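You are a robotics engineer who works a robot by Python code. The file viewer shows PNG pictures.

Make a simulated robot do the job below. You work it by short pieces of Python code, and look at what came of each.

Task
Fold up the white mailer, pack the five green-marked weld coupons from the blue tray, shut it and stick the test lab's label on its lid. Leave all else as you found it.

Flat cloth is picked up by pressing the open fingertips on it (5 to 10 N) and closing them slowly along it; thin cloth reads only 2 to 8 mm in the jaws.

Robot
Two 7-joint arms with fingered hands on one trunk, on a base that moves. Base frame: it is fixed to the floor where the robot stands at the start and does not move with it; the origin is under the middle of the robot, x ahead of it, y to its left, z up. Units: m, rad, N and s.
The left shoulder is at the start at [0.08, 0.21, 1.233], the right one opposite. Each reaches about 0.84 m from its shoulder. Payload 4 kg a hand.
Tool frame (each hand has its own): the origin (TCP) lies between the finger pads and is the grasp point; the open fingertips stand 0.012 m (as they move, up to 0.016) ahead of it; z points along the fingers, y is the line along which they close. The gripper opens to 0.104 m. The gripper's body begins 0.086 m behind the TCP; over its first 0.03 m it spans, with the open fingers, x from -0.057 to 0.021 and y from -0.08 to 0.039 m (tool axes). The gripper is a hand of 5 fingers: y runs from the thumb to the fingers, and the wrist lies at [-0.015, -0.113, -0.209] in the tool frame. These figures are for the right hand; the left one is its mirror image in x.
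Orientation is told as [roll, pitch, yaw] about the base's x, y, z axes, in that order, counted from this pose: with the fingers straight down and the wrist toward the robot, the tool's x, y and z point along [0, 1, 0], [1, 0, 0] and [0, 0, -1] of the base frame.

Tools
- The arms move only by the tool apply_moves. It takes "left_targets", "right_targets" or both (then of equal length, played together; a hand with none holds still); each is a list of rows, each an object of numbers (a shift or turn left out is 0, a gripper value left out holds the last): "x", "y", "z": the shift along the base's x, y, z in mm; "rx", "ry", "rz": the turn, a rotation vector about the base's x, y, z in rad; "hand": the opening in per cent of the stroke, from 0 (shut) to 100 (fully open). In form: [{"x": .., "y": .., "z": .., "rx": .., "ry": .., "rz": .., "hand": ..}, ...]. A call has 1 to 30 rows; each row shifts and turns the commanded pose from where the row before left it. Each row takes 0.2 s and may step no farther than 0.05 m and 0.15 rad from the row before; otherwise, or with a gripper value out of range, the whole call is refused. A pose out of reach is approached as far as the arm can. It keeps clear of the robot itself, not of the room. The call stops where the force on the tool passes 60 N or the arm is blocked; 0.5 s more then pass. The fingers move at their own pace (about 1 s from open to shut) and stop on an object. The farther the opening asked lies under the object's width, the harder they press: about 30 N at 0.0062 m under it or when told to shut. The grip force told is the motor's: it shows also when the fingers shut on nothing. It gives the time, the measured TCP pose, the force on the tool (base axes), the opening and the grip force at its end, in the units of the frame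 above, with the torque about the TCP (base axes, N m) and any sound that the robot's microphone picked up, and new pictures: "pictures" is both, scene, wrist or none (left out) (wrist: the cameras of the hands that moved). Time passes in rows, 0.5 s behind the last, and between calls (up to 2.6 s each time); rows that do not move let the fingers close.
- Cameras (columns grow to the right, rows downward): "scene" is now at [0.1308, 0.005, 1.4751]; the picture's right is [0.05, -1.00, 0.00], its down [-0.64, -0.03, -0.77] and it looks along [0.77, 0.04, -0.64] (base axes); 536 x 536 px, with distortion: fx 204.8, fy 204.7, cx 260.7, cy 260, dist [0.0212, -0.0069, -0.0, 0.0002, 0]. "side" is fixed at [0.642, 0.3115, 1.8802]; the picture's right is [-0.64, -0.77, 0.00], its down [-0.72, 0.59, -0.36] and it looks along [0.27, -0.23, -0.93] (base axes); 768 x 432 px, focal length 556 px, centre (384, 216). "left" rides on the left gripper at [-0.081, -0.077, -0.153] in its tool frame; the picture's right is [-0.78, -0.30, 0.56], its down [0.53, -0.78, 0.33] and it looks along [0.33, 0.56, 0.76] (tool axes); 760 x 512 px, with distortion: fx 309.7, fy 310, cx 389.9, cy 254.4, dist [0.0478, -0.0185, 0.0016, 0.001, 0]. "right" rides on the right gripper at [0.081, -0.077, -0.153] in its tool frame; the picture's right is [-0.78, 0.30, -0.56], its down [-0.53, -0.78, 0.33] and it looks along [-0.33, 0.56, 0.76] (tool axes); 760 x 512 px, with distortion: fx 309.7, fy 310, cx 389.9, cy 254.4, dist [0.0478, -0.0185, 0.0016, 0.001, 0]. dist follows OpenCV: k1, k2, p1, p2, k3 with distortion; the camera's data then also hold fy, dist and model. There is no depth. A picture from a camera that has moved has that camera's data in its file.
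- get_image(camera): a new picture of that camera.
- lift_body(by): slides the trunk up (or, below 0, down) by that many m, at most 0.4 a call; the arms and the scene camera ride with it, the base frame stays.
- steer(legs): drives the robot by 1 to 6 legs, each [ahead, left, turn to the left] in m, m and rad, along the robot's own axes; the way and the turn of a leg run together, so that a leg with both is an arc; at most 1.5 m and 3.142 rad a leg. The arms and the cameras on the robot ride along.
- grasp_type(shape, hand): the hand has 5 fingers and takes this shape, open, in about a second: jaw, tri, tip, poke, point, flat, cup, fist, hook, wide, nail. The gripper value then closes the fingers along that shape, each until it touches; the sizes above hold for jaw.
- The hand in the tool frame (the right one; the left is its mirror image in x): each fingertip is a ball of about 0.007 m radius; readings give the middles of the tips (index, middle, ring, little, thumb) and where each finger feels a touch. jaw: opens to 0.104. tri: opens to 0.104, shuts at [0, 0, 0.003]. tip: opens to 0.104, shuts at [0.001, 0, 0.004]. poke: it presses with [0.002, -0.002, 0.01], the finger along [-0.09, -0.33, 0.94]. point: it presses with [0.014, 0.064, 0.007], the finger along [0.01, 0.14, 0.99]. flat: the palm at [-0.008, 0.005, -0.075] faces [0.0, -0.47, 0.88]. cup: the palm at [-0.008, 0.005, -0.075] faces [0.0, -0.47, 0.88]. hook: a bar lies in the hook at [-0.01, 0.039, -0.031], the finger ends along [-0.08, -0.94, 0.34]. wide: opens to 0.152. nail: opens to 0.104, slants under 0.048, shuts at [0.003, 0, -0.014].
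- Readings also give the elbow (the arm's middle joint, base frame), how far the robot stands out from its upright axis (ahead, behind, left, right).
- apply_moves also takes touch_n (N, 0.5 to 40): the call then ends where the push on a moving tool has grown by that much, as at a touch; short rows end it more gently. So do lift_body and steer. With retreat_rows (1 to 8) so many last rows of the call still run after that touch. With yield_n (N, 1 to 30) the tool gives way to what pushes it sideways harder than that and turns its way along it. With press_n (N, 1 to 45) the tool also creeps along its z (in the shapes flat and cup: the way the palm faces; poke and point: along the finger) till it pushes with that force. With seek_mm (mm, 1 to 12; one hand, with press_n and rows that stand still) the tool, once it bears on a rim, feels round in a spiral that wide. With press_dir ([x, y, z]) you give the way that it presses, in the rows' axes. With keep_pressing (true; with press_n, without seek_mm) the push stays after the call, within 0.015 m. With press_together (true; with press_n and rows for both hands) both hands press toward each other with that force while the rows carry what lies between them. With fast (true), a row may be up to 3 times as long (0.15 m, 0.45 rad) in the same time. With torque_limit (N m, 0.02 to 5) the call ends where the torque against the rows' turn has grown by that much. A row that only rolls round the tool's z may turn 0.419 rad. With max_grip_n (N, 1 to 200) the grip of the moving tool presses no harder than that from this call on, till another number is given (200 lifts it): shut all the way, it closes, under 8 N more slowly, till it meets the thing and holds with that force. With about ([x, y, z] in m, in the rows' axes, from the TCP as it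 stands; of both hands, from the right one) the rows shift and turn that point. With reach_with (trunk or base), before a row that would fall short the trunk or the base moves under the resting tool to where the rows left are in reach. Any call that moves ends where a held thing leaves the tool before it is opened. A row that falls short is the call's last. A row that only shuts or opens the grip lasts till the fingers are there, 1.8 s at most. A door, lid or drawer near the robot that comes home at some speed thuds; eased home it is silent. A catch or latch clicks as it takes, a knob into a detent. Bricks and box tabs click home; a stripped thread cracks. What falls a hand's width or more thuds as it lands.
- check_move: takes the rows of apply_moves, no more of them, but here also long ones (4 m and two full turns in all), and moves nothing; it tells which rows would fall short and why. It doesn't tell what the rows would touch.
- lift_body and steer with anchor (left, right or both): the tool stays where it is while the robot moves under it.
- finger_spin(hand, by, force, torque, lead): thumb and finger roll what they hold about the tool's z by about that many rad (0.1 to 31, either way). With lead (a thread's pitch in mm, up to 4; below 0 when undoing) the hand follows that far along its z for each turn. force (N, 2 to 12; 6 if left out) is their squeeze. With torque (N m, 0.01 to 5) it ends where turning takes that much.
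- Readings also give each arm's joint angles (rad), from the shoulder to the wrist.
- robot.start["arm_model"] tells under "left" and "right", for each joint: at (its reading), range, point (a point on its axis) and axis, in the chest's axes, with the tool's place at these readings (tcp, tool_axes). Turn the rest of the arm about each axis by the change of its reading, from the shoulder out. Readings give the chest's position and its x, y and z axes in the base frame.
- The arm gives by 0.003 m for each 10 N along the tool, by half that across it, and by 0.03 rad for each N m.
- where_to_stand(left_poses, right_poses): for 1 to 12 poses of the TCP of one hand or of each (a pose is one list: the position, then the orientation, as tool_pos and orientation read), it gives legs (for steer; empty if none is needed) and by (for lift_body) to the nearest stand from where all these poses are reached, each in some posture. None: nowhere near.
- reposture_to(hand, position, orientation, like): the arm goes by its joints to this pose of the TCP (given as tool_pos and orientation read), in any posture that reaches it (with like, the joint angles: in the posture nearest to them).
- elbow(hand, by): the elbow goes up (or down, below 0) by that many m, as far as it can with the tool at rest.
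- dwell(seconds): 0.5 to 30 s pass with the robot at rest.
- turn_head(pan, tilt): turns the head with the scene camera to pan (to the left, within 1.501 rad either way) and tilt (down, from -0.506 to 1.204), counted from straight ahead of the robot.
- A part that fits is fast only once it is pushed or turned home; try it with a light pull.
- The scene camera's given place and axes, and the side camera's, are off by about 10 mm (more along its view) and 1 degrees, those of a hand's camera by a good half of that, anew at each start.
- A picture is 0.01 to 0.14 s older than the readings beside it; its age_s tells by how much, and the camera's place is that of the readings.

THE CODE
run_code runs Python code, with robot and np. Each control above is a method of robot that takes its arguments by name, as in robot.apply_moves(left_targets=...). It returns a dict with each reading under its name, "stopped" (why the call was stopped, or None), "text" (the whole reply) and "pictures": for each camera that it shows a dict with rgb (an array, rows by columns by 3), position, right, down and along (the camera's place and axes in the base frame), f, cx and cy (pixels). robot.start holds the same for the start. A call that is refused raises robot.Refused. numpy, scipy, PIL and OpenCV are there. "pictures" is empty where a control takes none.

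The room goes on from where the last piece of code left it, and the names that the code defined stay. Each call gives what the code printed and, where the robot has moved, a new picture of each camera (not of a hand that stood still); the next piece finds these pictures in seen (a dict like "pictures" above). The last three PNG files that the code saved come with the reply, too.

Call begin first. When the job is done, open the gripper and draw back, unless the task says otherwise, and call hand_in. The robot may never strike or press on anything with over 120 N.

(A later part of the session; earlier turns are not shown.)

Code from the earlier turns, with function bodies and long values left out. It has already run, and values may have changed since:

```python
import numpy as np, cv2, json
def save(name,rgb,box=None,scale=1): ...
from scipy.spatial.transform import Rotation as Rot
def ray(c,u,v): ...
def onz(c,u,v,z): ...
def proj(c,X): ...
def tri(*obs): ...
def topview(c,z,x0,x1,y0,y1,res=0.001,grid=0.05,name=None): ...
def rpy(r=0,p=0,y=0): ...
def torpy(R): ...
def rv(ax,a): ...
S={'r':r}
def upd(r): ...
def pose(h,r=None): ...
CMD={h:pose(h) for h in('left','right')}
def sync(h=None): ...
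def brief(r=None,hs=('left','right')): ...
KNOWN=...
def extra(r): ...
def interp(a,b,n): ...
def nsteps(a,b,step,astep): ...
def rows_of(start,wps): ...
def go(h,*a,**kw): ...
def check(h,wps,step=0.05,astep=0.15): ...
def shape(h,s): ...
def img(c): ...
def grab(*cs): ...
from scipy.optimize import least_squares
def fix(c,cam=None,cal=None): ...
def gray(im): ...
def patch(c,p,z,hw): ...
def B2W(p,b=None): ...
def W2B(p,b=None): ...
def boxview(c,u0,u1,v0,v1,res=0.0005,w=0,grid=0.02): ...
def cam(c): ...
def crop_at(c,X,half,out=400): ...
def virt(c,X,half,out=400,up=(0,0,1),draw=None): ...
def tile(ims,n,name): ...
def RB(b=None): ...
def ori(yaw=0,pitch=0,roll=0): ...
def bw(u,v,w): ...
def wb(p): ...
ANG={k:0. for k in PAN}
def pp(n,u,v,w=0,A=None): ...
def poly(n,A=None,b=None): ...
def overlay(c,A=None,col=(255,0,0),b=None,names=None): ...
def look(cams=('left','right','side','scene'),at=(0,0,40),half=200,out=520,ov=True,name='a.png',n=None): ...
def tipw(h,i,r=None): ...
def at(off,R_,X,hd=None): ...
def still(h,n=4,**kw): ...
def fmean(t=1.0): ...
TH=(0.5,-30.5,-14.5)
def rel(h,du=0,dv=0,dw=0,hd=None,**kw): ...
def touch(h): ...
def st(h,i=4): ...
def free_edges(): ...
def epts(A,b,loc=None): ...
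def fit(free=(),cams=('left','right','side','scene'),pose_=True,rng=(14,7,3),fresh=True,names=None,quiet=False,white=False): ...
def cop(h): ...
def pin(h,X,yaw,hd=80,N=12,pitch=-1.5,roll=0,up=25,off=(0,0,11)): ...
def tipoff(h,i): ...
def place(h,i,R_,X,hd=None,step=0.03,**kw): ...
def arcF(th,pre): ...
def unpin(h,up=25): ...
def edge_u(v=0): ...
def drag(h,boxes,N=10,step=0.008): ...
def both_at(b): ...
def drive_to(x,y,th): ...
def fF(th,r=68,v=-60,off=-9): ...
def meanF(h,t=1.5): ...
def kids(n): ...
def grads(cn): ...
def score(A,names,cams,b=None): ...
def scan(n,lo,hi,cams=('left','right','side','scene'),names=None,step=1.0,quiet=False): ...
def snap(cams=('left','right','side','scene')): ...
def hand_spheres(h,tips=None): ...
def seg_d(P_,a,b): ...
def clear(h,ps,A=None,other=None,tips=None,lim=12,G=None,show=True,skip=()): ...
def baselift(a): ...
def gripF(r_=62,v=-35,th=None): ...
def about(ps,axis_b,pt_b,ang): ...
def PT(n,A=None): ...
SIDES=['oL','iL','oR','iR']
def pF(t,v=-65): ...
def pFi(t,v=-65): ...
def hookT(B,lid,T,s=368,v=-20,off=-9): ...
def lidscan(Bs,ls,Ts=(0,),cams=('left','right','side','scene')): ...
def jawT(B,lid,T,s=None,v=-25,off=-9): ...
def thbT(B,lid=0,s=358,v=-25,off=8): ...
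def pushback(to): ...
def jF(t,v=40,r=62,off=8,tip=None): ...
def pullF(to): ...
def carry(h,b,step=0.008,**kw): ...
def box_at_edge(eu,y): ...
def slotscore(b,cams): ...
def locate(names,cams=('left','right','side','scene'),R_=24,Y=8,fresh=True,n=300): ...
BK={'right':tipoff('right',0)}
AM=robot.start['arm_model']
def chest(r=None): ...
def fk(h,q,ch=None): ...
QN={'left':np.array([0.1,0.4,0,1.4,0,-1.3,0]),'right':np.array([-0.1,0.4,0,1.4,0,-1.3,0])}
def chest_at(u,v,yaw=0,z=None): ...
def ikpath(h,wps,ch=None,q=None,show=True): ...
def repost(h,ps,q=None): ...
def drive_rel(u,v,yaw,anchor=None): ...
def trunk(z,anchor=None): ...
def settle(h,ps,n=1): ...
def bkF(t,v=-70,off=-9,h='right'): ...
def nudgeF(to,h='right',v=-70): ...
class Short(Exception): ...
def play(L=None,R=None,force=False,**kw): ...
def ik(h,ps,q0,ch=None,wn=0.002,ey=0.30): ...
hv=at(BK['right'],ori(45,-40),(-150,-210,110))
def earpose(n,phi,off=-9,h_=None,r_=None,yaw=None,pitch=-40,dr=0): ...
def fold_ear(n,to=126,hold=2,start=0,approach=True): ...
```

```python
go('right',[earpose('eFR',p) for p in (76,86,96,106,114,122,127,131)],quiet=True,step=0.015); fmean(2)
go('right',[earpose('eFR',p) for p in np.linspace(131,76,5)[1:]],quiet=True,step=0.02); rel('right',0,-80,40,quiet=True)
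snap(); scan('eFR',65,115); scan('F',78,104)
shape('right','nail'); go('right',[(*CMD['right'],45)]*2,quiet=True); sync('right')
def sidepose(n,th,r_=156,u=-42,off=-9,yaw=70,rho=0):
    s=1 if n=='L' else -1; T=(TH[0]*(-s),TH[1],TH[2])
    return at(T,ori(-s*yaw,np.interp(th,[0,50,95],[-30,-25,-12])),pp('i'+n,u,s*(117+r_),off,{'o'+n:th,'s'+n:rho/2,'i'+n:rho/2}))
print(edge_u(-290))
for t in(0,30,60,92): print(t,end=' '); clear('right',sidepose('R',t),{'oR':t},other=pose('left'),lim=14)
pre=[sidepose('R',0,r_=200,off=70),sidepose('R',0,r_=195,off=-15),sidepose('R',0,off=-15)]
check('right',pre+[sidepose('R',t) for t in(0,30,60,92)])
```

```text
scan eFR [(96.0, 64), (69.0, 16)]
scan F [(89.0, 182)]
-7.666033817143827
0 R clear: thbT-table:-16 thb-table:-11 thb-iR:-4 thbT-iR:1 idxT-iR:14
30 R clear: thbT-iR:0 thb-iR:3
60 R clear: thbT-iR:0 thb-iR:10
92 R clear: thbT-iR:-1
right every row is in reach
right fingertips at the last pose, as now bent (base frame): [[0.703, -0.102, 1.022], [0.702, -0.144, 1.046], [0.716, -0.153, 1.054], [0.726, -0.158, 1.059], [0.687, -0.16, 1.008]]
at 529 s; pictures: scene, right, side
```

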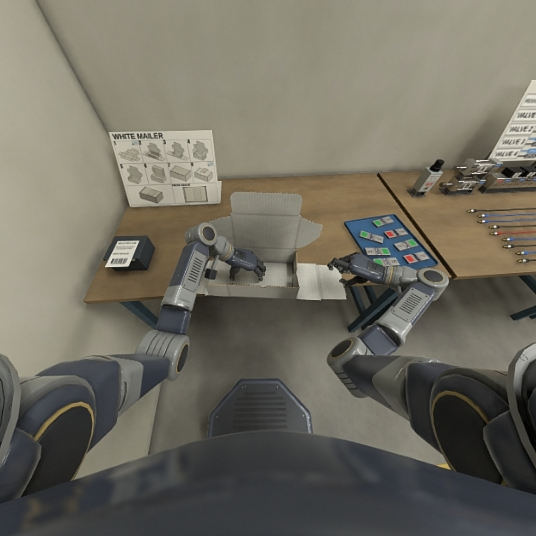

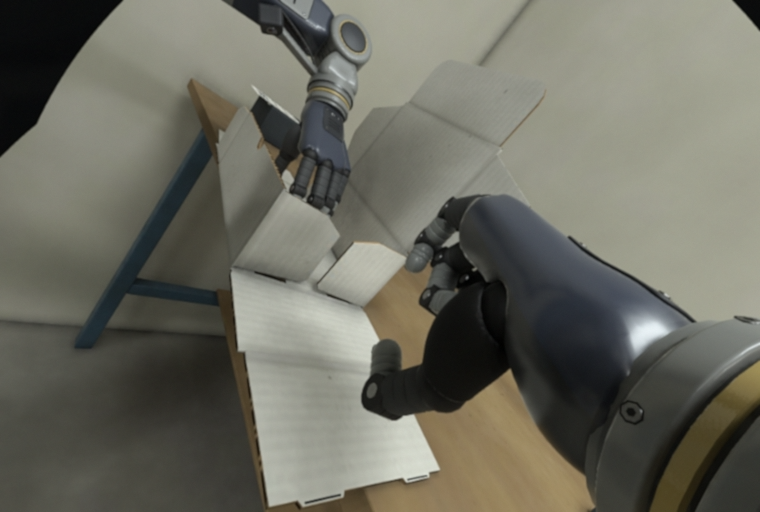

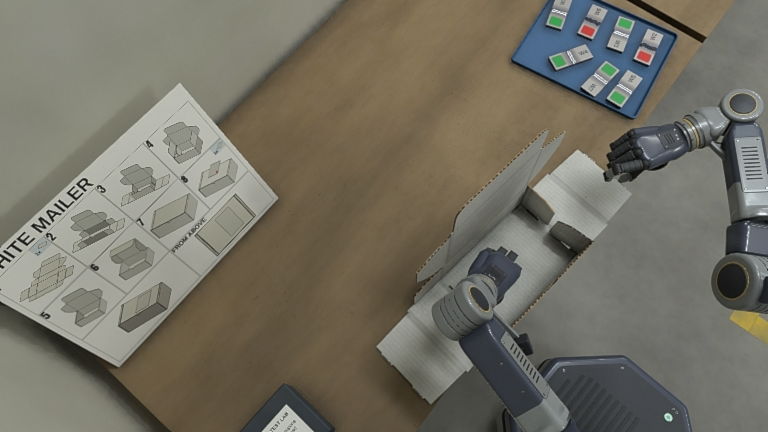

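```python
def sidepose(n,th,r_=159,u=-42,off=-9,yaw=65,rho=0):
    s=1 if n=='L' else -1; T=(TH[0]*(-s),TH[1],TH[2])
    return at(T,ori(-s*yaw,np.interp(th,[0,50,95],[-30,-25,-12])),pp('i'+n,u,s*(117+r_),off,{'o'+n:th,'s'+n:rho/2,'i'+n:rho/2}))
go('right',sidepose('R',0,r_=200,off=70),quiet=True); settle('right',sidepose('R',0,r_=195,off=10))
go('right',[sidepose('R',0,r_=195,off=-15),sidepose('R',0,off=-15)],quiet=True,step=0.012); print(fmean(0.6),touch('right'),wb(tipw('right',4)))
go('right',[sidepose('R',t) for t in np.linspace(0,30,7)],quiet=True,step=0.015); print(fmean(0.6),touch('right'))
go('right',[sidepose('R',t) for t in np.linspace(35,65,7)],quiet=True,step=0.015); print(fmean(0.6),touch('right'))
snap(); scan('oR',50,75,names=['oR']); scan('sR',-5,25)
look(('right','side','scene','left'),at=(0,-140,70),half=150)
```

```text
{'left': array([-1.86, -0.64, 20.8 ]), 'right': array([-0.17,  0.32, -1.5 ])} None [ -42.9951 -275.5209  -14.8491]
{'left': array([-1.35, -0.48, 20.  ]), 'right': array([-0.81, -0.13, -0.1 ])} [None, None, None, None, [0.0026, -0.0232, -0.0177]]
{'left': array([-1.44, -1.48, 20.6 ]), 'right': array([ 0.54, -0.65, -0.1 ])} [None, None, None, None, [0.0023, -0.0248, -0.0138]]
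scan oR [(56.0, 25), (68.0, 20)]
scan sR [(17.0, 31), (11.0, 26), (25.0, 19)]
at 539 s; pictures: scene, right, side, a.png
```

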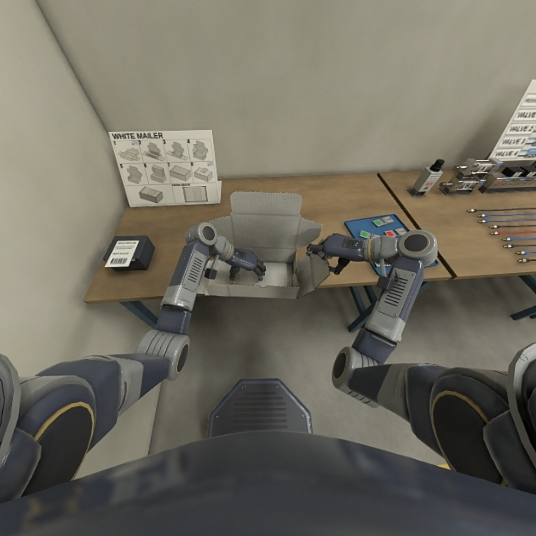

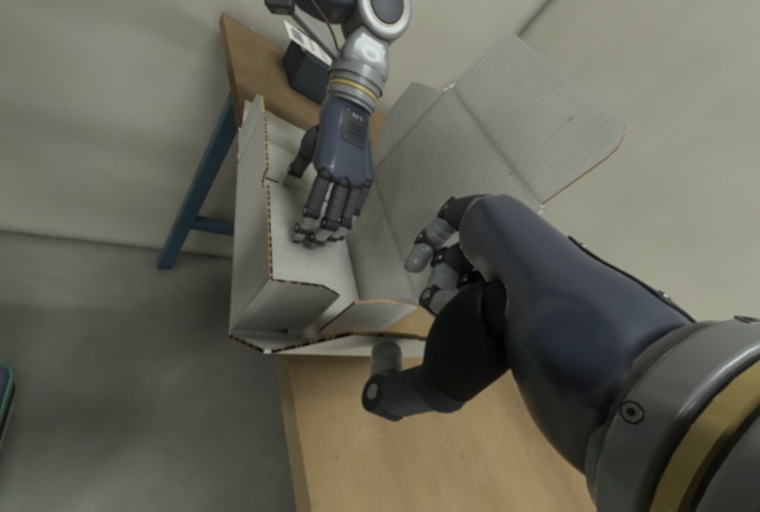

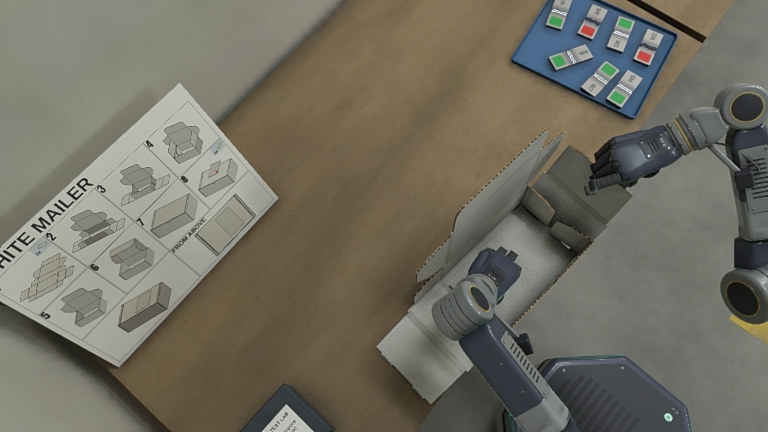

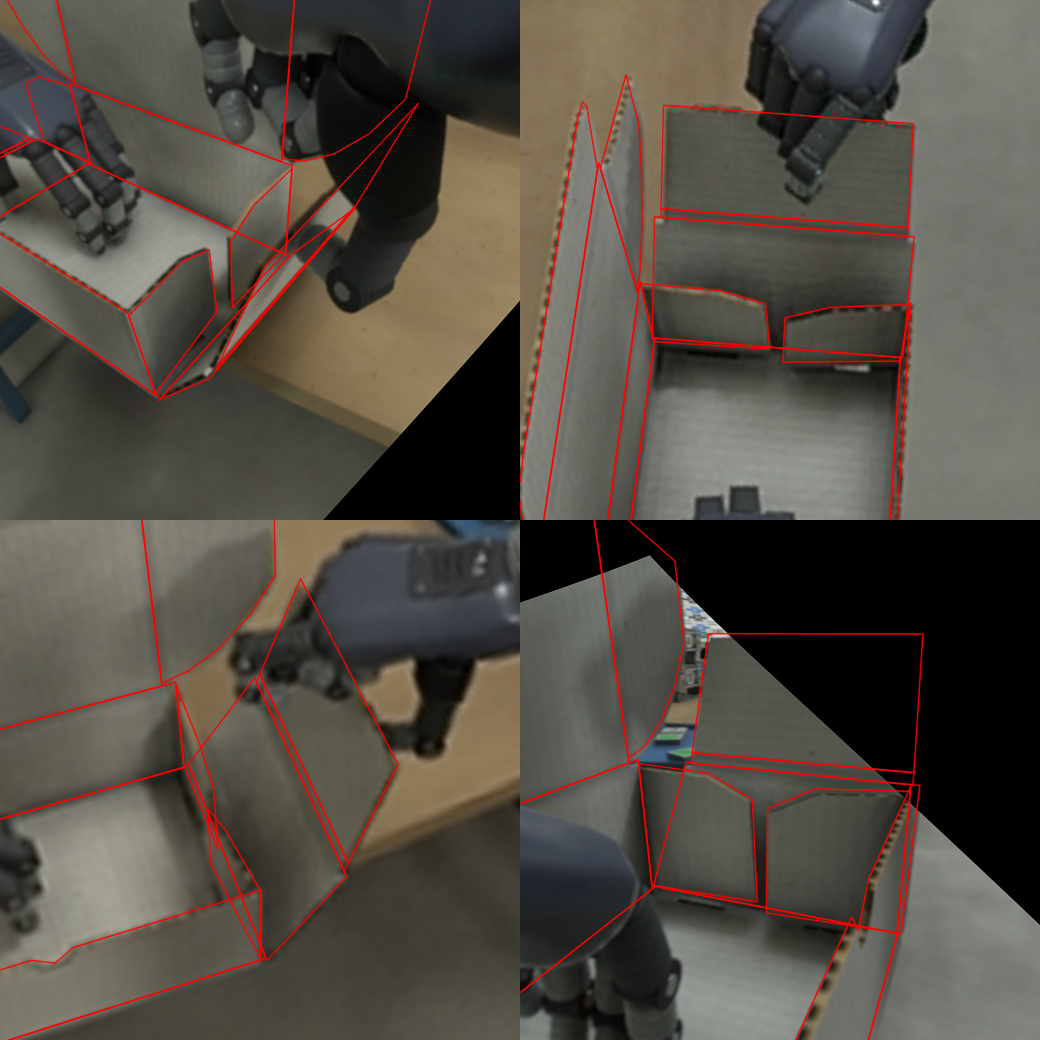

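```python
def sidefit(n,os_,rs,cams=('left','right','side','scene'),splits=(0.3,0.5,0.7,1.0)):
    best=max((score({**ANG,'o'+n:o,'s'+n:r*f,'i'+n:r*(1-f)},['o'+n,'i'+n],cams),o,r,f) for o in os_ for r in rs for f in splits)
    _,o,r,f=best; ANG.update({'o'+n:float(o),'s'+n:float(r*f),'i'+n:float(r*(1-f))}); print('side',n,'o',o,'rho',r,'split',f,int(best[0]))
seq=[(58,17),(66,18),(74,20),(82,20),(89,22),(91,30),(91,40),(91,50)]
clear('right',sidepose('R',91,rho=50),{'oR':91,'sR':25,'iR':25},other=pose('left'),lim=25)
go('right',[sidepose('R',t,rho=r) for t,r in seq[:5]],quiet=True,step=0.015); print(fmean(0.6),touch('right'))
go('right',[sidepose('R',t,rho=r) for t,r in seq[5:]],quiet=True,step=0.015); print(fmean(0.6),touch('right'))
snap(); sidefit('R',range(80,101,2),range(30,66,3),splits=(0.5,1.0))
look(('right','side','scene','left'),at=(0,-110,90),half=130)
```

```text
R clear: thbT-iR:0 thb-iR:17
{'left': array([-1.61, -1.16, 19.7 ]), 'right': array([-0.82, -1.33,  1.1 ])} [None, None, None, None, [0.0069, -0.0271, -0.0069]]
{'left': array([-1.1 , -1.11, 19.2 ]), 'right': array([-0.73, -0.34,  1.2 ])} [None, None, None, None, [0.0075, -0.0273, -0.007]]
side R o 92 rho 48 split 0.5 97
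at 544 s; pictures: scene, right, left, side, a.png
```

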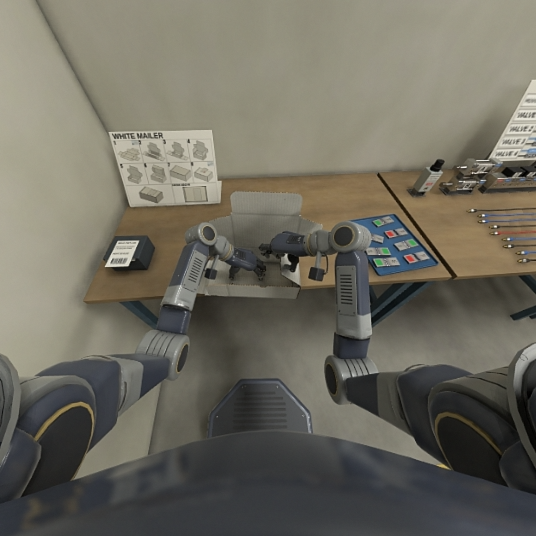

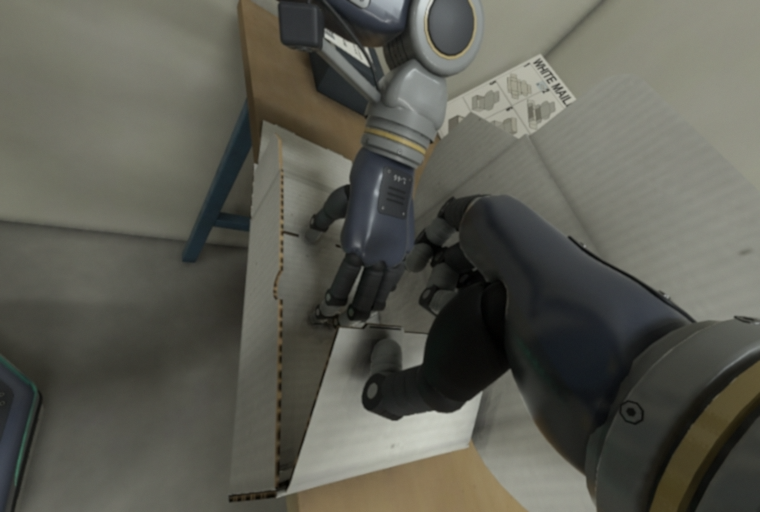

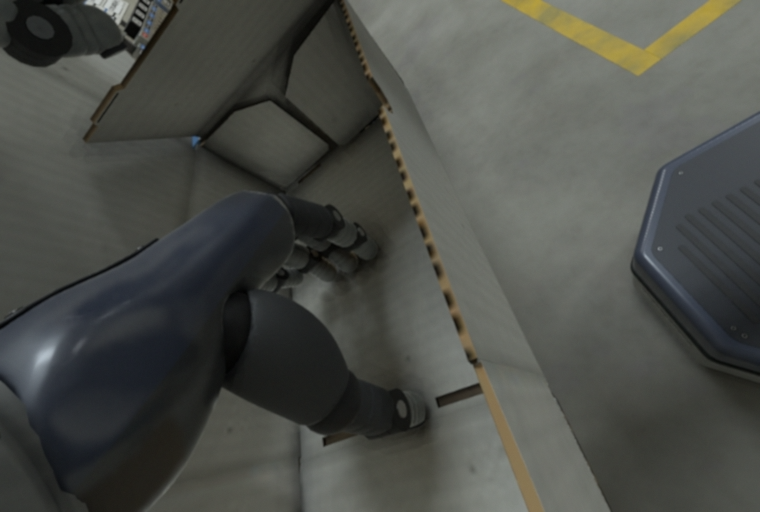

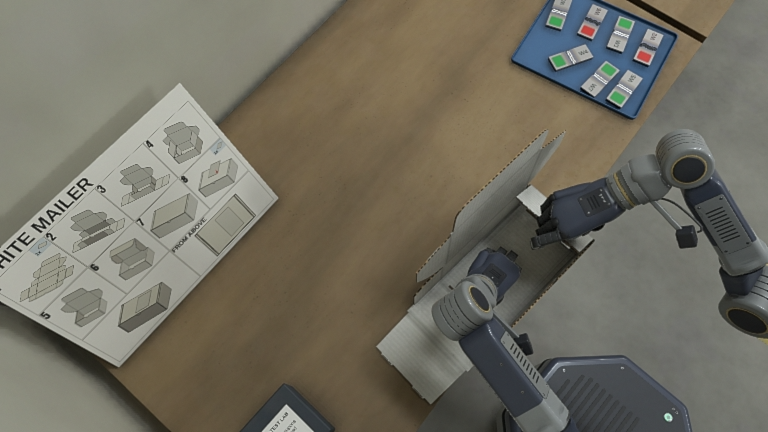

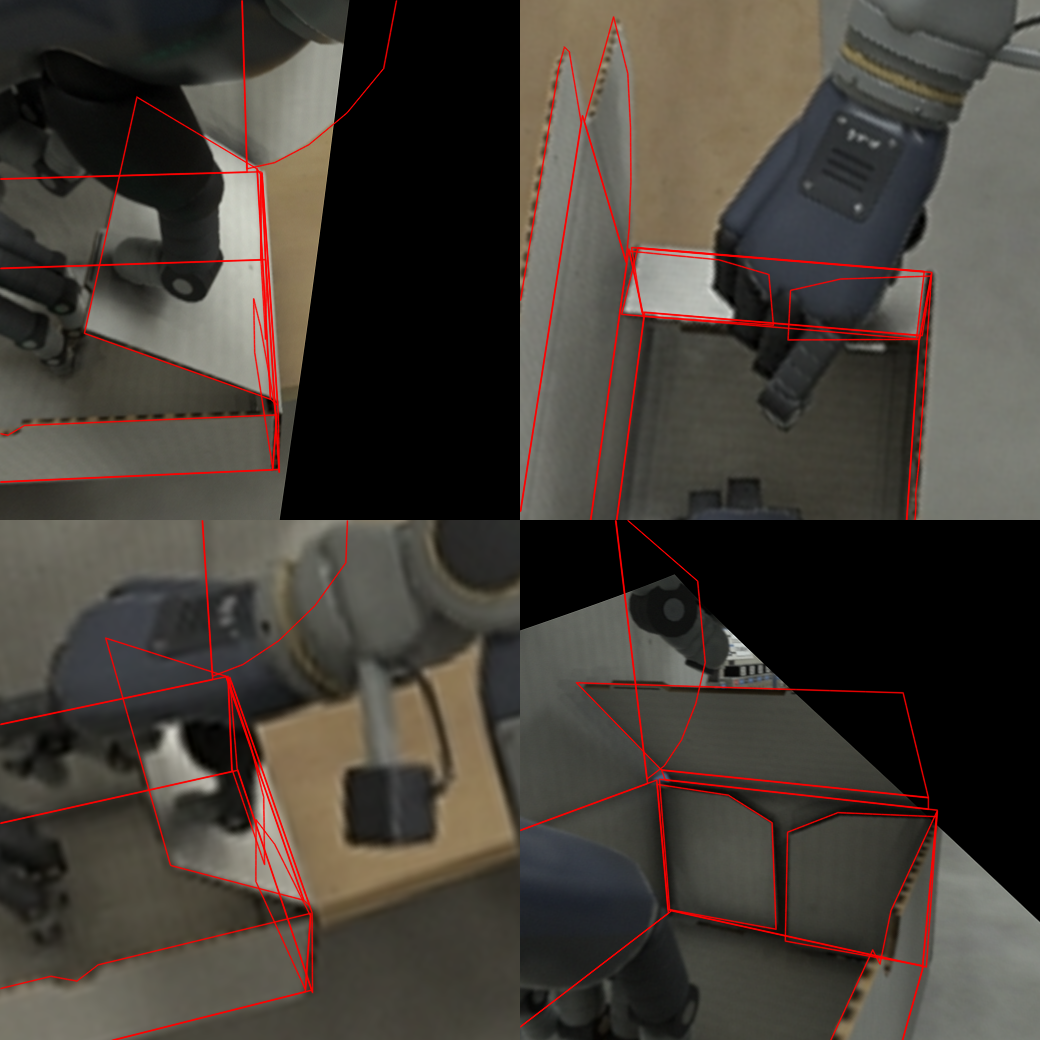

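```python
go('right',[sidepose('R',t,rho=r) for t,r in ((88,30),(78,18),(66,12),(54,6),(46,0))],quiet=True,step=0.02)
go('right',sidepose('R',46,r_=215,off=-15),quiet=True)
shape('right','jaw'); go('right',[(*CMD['right'],68)]*2,quiet=True); sync('right')
snap(); sidefit('R',range(46,76,2),range(0,36,3),splits=(0.5,))
def jawtips(pct,h='right'):
    y=7.7+0.52*pct; T=np.array([[6,y,4],[-11,y,4],[-28,y,0.5],[-43,y+2,-13],[0,-y,2.5]])/1000
    return T*[1 if h=='right' else -1,1,1]
def rollpose(n,o,rho,split=0.5,u0=-16,gap=0,rf=None,pct=None):
    s=1 if n=='L' else -1; A={'o'+n:o,'s'+n:rho*split,'i'+n:rho*(1-split)}
    if rf is None: rf=np.interp(rho,[30,90,135,180],[58,52,52,52])
    Pf=pp('i'+n,u0,s*(206.5+rf),-9-gap,A)
    if rho<=90:
        pct=68; pitch=np.interp(rho,[20,90],[-42,-27])
    else:
        ht=np.interp(rho,[90,135,180],[53,40,30]); Pt=pp('o'+n,u0,s*(117+ht),-9,A); d=Pf-Pt
        pitch=-np.degrees(np.arctan2(d[2],abs(d[1]))); pc=(np.linalg.norm(d)/2-7.7)/0.52
        pct=pc if pct is None else pct
    y=7.7+0.52*pct
    return at((0,y,4),ori(-s*90,pitch),Pf,float(pct)),A
o0=ANG['oR']; r0=ANG['sR']*2
for o,r_ in((o0,r0),(91,30),(91,60),(91,90),(90,100),(90,120),(90,140),(90,160),(90,178)):
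    ps,A=rollpose('R',o,r_); print(o,r_,round(ps[2]),round(np.degrees(np.arcsin((RB().T@ps[1])[2,1]))),end=' '); clear('right',ps,A,other=pose('left'),tips=jawtips(ps[2]),lim=9)
check('right',[rollpose('R',o,r_)[0] for o,r_ in((o0,r0),(91,30),(91,90),(90,120),(90,178))])
```

```text
side R o 52 rho 15 split 0.5 138
52.0 15.0 68 42 R clear: mid-iR:-5 ring-iR:-2 idx-iR:-1 idxT-iR:0 midT-iR:0 ringT-iR:1 litT-iR:3
91 30 68 40 R clear: idxT-iR:0 midT-iR:0 ringT-iR:3
91 60 68 33 R clear: idxT-iR:-1 midT-iR:-1 ringT-iR:3
91 90 68 27 R clear: idxT-iR:0 midT-iR:0 ringT-iR:3
90 100 59 29 R clear: thbT-oR:0 idxT-iR:0 midT-iR:0 ringT-iR:2
90 120 51 20 R clear: thbT-oR:0 idxT-iR:0 midT-iR:0 ringT-iR:2
90 140 40 12 R clear: idxT-iR:-1 midT-iR:-1 thbT-oR:0 ringT-iR:1
90 160 26 5 R clear: idxT-iR:-1 thbT-oR:0 midT-iR:0 ringT-iR:0 litT-iR:6 lit-iR:8 idx-iR:9
90 178 11 1 R clear: midT-eFR:-1 idxT-iR:-1 midT-iR:-1 thbT-oR:0 ringT-iR:0 idxT-eFR:1 lit-iR:2 litT-iR:2 idx-iR:5 idx-eFR:7 ringT-eBR:7 lit-sR:7 litT-eBR:8 ring-iR:8 lit-eBR:9 thb-oR:9
right every row is in reach
right fingertips at the last pose, as now bent (base frame): [[0.704, -0.109, 0.885], [0.721, -0.108, 0.885], [0.738, -0.105, 0.889], [0.752, -0.103, 0.902], [0.718, -0.193, 0.884]]
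at 550 s; pictures: scene, right, side
```

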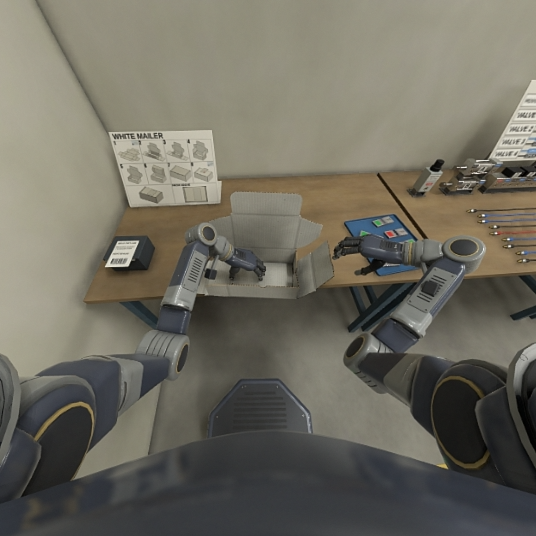

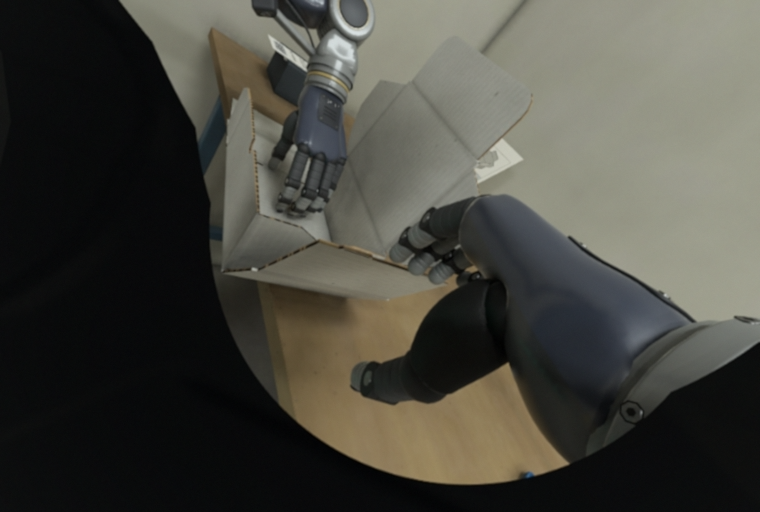

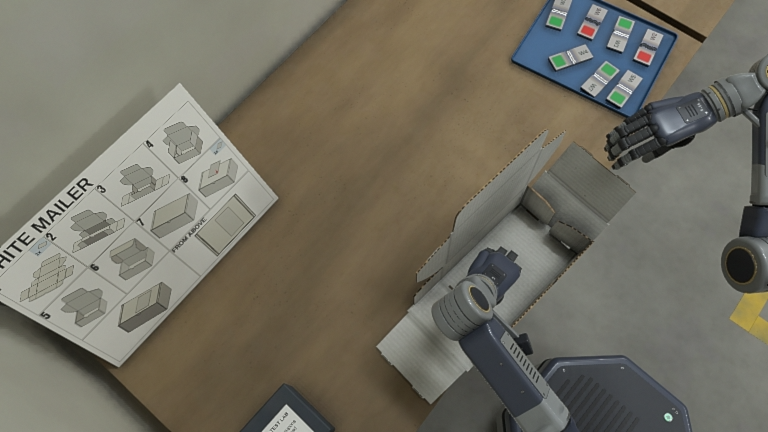

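```python
def camgap(h,q):
    p,R_,pts,_=fk(h,q); c=p+R_@np.array([0.081 if h=='right' else -0.081,-0.077,-0.153])
    return round(float(seg_d(c[None],pts[4],pts[5])[0])*1000)
print(S['r']['right_joint angles'],camgap('right',S['r']['right_joint angles']),camgap('left',S['r']['left_joint angles']),fmean(1))
_rp=rollpose
def rollpose(n,o,rho,split=0.5,u0=-16,gap=0,rf=None,pct=None):
    s=1 if n=='L' else -1; A={'o'+n:o,'s'+n:rho*split,'i'+n:rho*(1-split)}
    if rf is None: rf=np.interp(o+rho,[70,120,180],[68,60,52])
    Pf=pp('i'+n,u0,s*(206.5+rf),-9-gap,A); yaw=np.interp(o+rho,[70,150],[62,90])
    if rho<=90: pct=68; pitch=np.interp(o+rho,[70,120,180],[-42,-35,-27])
    else:
        ht=np.interp(rho,[90,135,180],[53,40,30]); Pt=pp('o'+n,u0,s*(117+ht),-9,A); d=Pf-Pt
        pitch=-np.degrees(np.arctan2(d[2],abs(d[1]))); pc=(np.linalg.norm(d)/2-7.7)/0.52
        pct=pc if pct is None else pct
    y=7.7+0.52*pct
    return at((0,y,4),ori(-s*yaw,pitch),Pf,float(pct)),A
q=np.array(S['r']['right_joint angles'])
for o,r_ in((o0,r0),(70,17),(91,30),(91,60),(91,90),(90,140),(90,178)):
    ps,A=rollpose('R',o,r_); q,e=ik('right',ps,q,ey=0.26); print(o,r_,np.round(q,2),round(e,3),camgap('right',q),end=' '); clear('right',ps,A,other=pose('left'),tips=jawtips(ps[2]),lim=3)
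```

```text
[0.358, 0.454, 0.394, 1.574, 1.028, -2.014, -1.309] 29 70 {'left': array([-1.51,  1.04, 21.  ]), 'right': array([ 0.45, -0.54, -0.1 ])}
52.0 15.0 [ 0.78  0.28 -0.07  1.41  1.41 -1.76 -1.49] 0.0 48 R clear: idx-iR:-4 idxT-iR:-3 mid-iR:2
70 17 [ 0.65  0.29 -0.07  1.49  1.39 -1.75 -1.39] 0.0 50 R clear: idxT-iR:-3 idx-iR:1
91 30 [ 0.47  0.38 -0.13  1.44  1.33 -1.75 -1.37] 0.0 51 R clear: idxT-iR:-1 midT-iR:1
91 60 [ 0.46  0.5  -0.28  1.27  1.34 -1.77 -1.45] 0.0 47 R clear: idxT-iR:0 midT-iR:0 ringT-iR:3
91 90 [ 0.36  0.47 -0.19  1.26  1.22 -1.76 -1.48] 0.0 48 R clear: idxT-iR:0 midT-iR:0 ringT-iR:3
90 140 [ 0.34  0.48 -0.3   1.32  1.   -1.7  -1.41] 0.0 55 R clear: idxT-iR:-1 midT-iR:-1 thbT-oR:0 ringT-iR:1
90 178 [ 0.32  0.49 -0.35  1.35  0.84 -1.71 -1.35] 0.0 56 R clear: midT-eFR:-1 idxT-iR:-1 midT-iR:-1 thbT-oR:0 ringT-iR:0 idxT-eFR:1 lit-iR:2 litT-iR:2
at 551 s; pictures: scene, side
```

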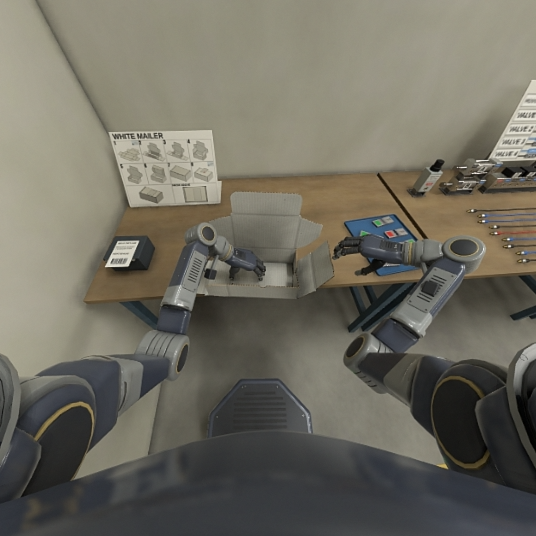

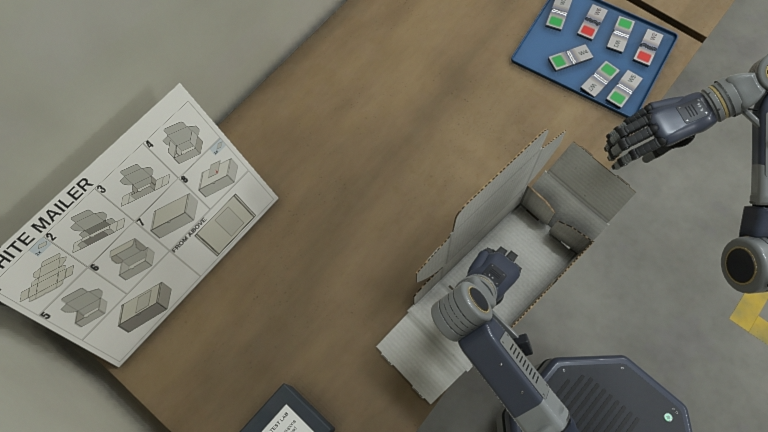

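```python
ps=rollpose('R',o0,r0,gap=28)[0]; q,e=ik('right',ps,np.array([0.78,0.28,-0.4,1.41,1.41,-1.7,-1.49]),ey=0.34); print(np.round(q,2),e,camgap('right',q))
rel('right',0,-15,15,quiet=True)
repost('right',ps[:2],q); settle('right',ps[:2]); print(camgap('right',S['r']['right_joint angles']))
def rollgo(n,seq,step=0.012,**kw):
    h='left' if n=='L' else 'right'; W=[]; last=None
    for a in seq:
        ps,A=rollpose(n,*a,**kw); W.append(ps[:2]+((ps[2] if last is None or abs(ps[2]-last)>3.2 else last),)); last=W[-1][2]
    r=go(h,W,quiet=True,step=step); extra_s(r); f=fmean(0.6); extra_s(S['r']); print(seq[-1],f,S['r'][h+'_width'],S['r'][h+'_grasp_force'],[None if t is None else np.round(np.array(t)*1000).tolist() for t in (touch(h) or [])],camgap(h,S['r'][h+'_joint angles']))
def extra_s(r):
    for l in r['text'].split('\n'):
        if l.strip() and not l.startswith(KNOWN) and not any(k in l for k in('_touch','still pressing','mean force','joints allow')): print('  |',l[:300])
rollgo('R',[(o0,r0),(62,17),(72,19),(82,22),(90,28),(91,40),(91,52)])
rollgo('R',[(91,62),(91,72),(91,82),(91,90)])
snap(); sidefit('R',range(80,97,2),range(75,106,3),splits=(0.3,0.5,0.7))
look(('right','side','scene','left'),at=(0,-100,70),half=110)
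```

```text
[ 1.39  0.44 -0.9   1.31  1.72 -1.57 -1.54] 2.986660857008457e-05 67
repost [ 1.36  0.42 -0.83  1.32  1.68 -1.6  -1.54] None [-387. -325.  145.]
64
(91, 52) {'left': array([-1.45,  0.63, 19.7 ]), 'right': array([0.71, 0.14, 1.  ])} 0.0728 0.1 [[10.0, 47.0, 12.0], None, None, None, None] 74
(91, 90) {'left': array([-0.98,  0.29, 19.9 ]), 'right': array([0.6 , 1.05, 1.8 ])} 0.0731 0.2 [None, [-10.0, 43.0, 13.0], None, None, None] 78
side R o 92 rho 87 split 0.7 172
at 561 s; pictures: scene, right, side, a.png
```

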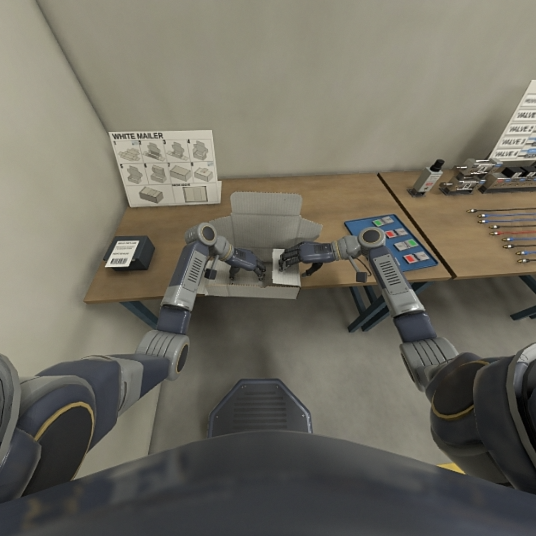

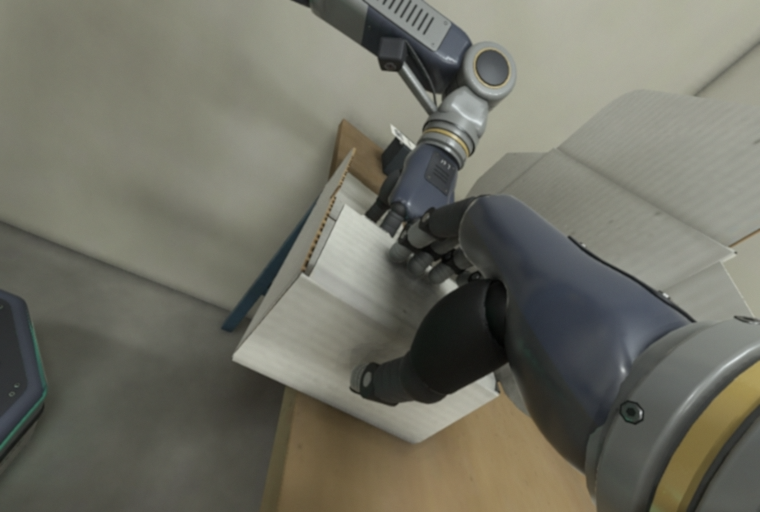

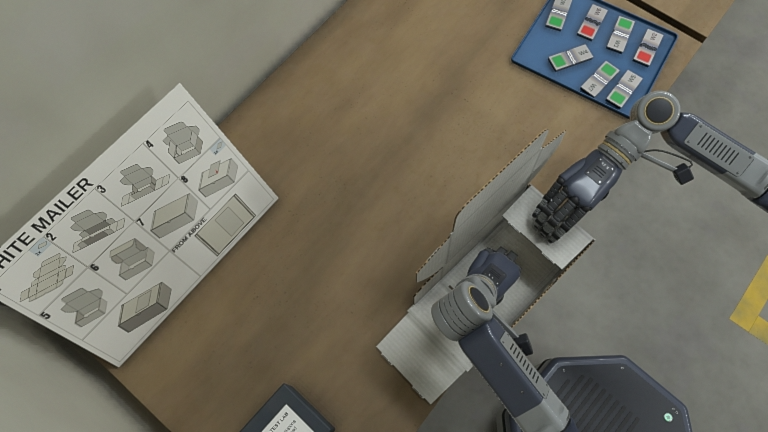

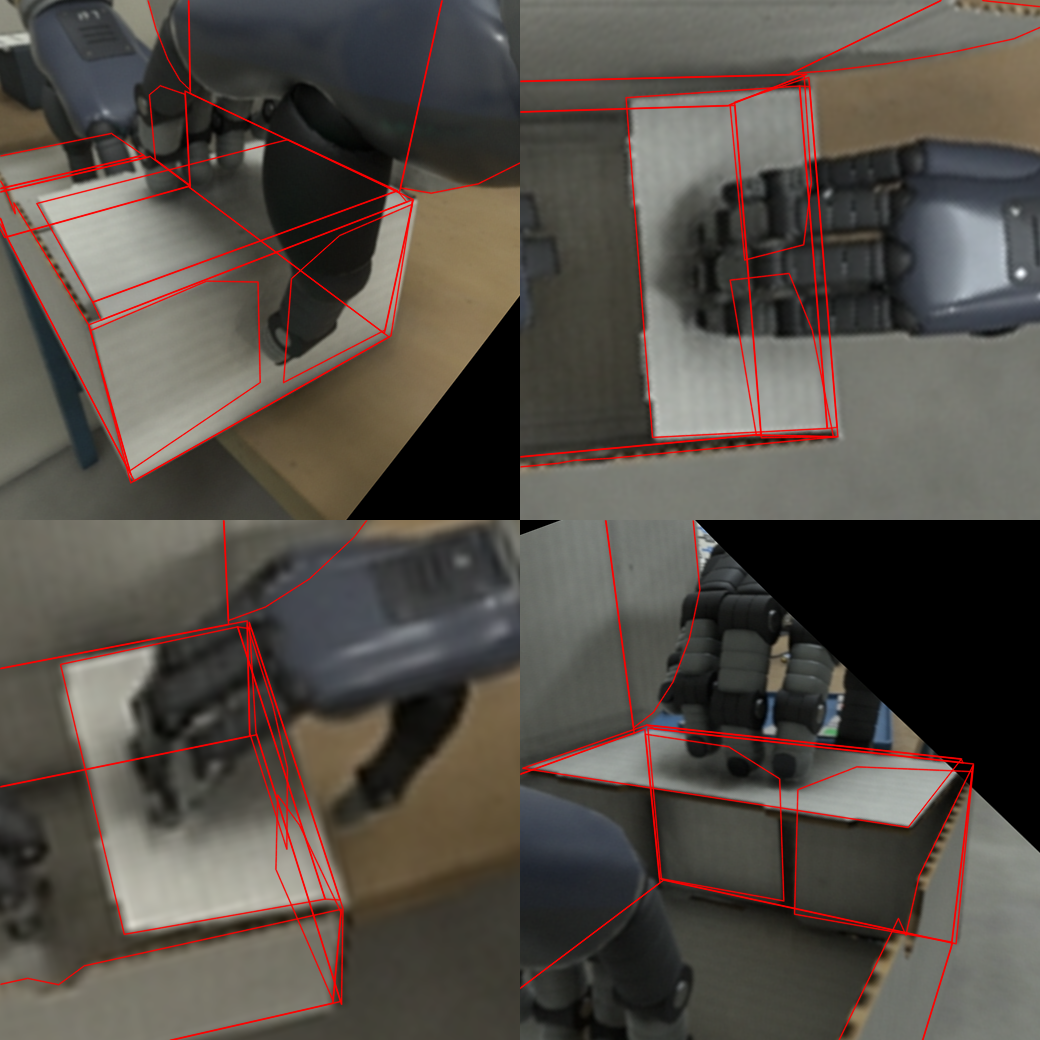

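```python
go('right',[(*CMD['right'],None)],max_grip_n=20,quiet=True)
rollgo('R',[(90,97),(90,106),(90,115),(90,124),(90,132)],split=0.55)
rollgo('R',[(90,139),(90,146),(90,152),(90,158)],split=0.52)
snap(); sidefit('R',range(80,97,2),range(140,172,3),splits=(0.45,0.5,0.6))
look(('right','side','scene','left'),at=(0,-100,50),half=110)
```

```text
(90, 132) {'left': array([-1.03, -0.31, 19.4 ]), 'right': array([-0.8 , -1.13,  0.3 ])} 0.0494 5.2 [[6.0, 30.0, 7.0], [-12.0, 30.0, 7.0], None, None, [0.0, -23.0, 5.0]] 83
(90, 158) {'left': array([-0.76,  0.47, 20.1 ]), 'right': array([ 0.01, -2.11,  1.5 ])} 0.0368 10.9 [[6.0, 22.0, 6.0], [-11.0, 21.0, 6.0], None, None, [1.0, -14.0, 2.0]] 87
side R o 88 rho 143 split 0.6 68
at 567 s; pictures: scene, right, side, a.png
```

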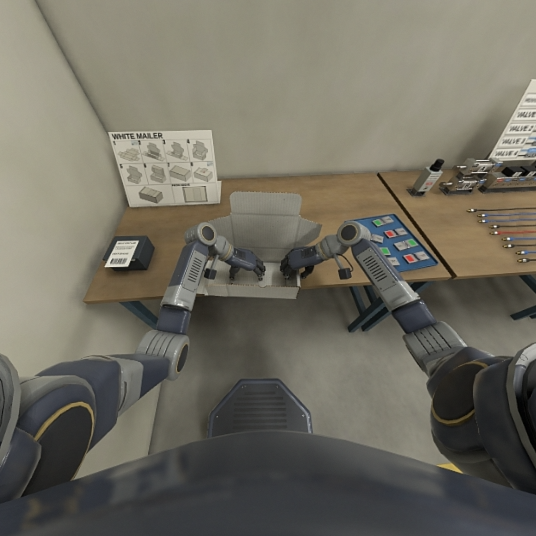

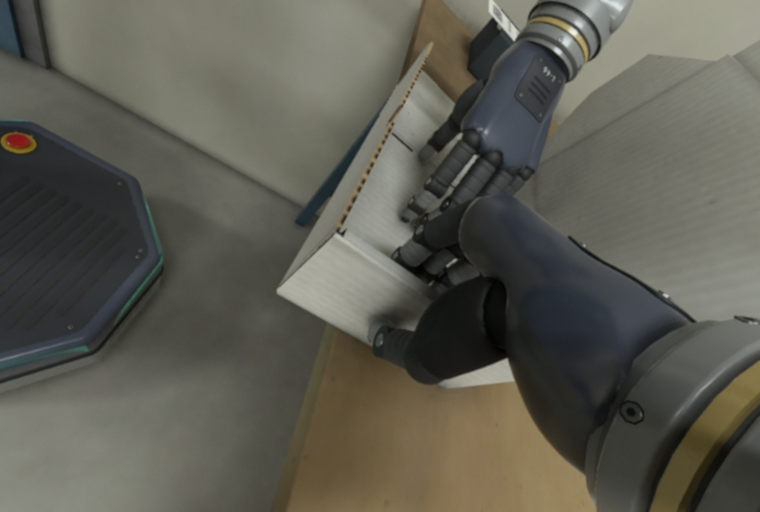

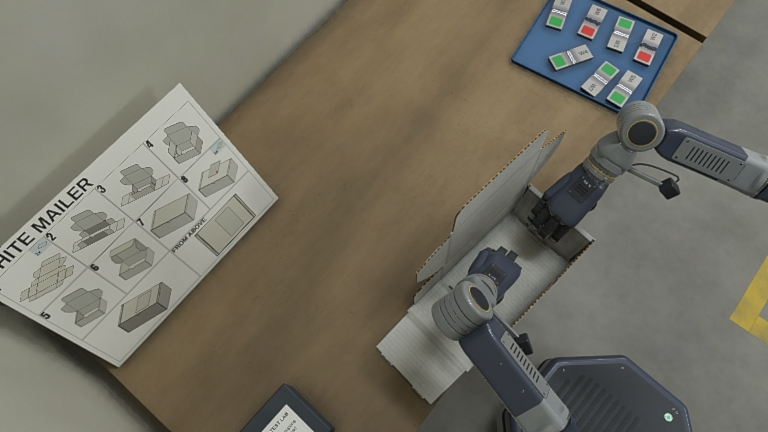

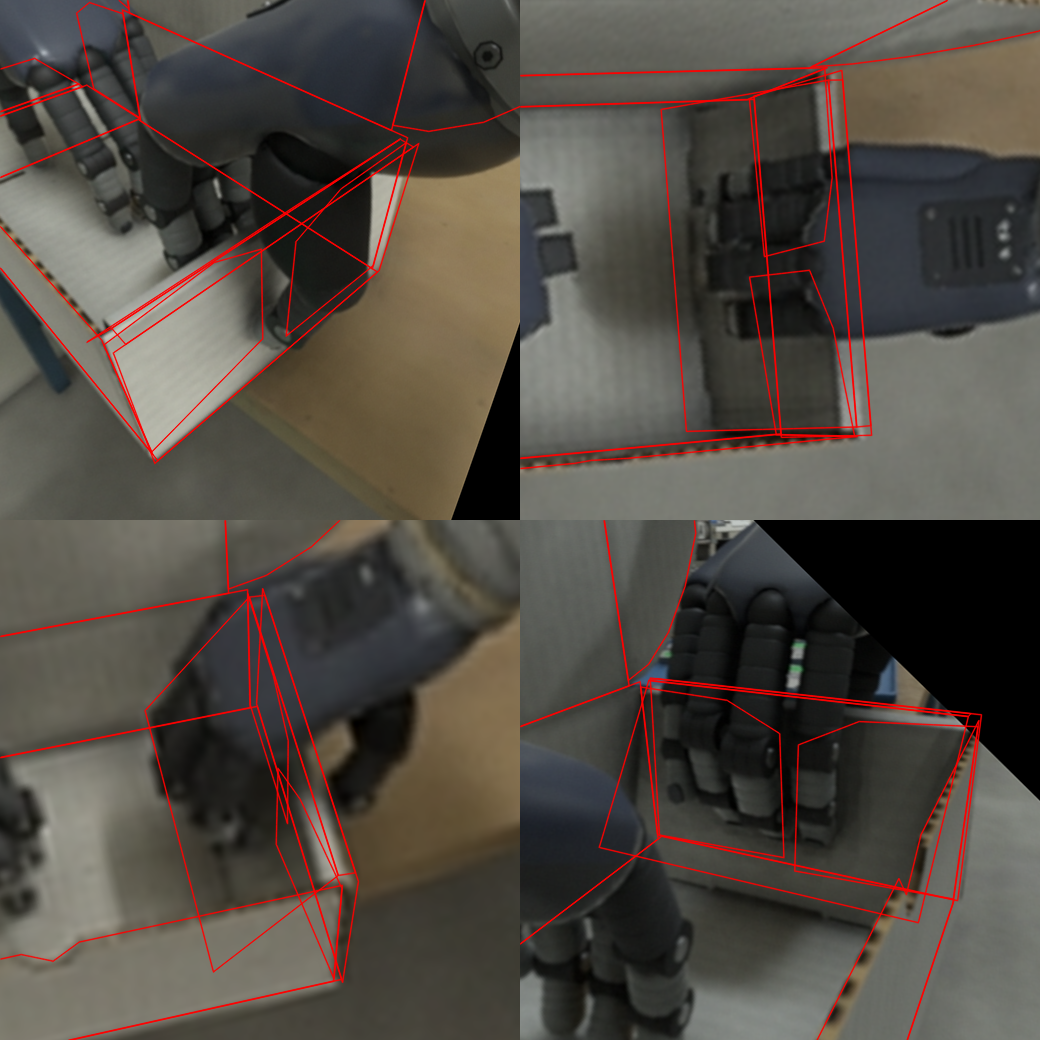

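```python
rollgo('R',[(90,164),(90,170),(90,178)])
r=go('right',[(*CMD['right'],0)]*3,max_grip_n=28,quiet=True); extra_s(r); print(r['right_width'],r['right_grasp_force'],r['right_contact_force'],r['right_touch'])
ANG.update(oR=90,sR=90,iR=90,eFR=90,eBR=90)
look(('right','side','scene','left'),at=(0,-100,40),half=100,ov=False)
```

```text
(90, 178) {'left': array([-0.69, -1.04, 19.7 ]), 'right': array([-0.43,  0.84, 10.6 ])} 0.026 19.7 [[5.0, 16.0, 4.0], [-11.0, 15.0, 5.0], [-27.0, 16.0, 1.0], None, [-0.0, -7.0, 1.0]] 87
0.0238 28.1 [0.4, 0.5, 10.9] [[0.0059, 0.0143, 0.0042], [-0.0114, 0.0149, 0.0045], [-0.0272, 0.0146, 0.0005], None, [0.001, -0.0082, 0.0024]]
at 570 s; pictures: scene, right, side, a.png
```

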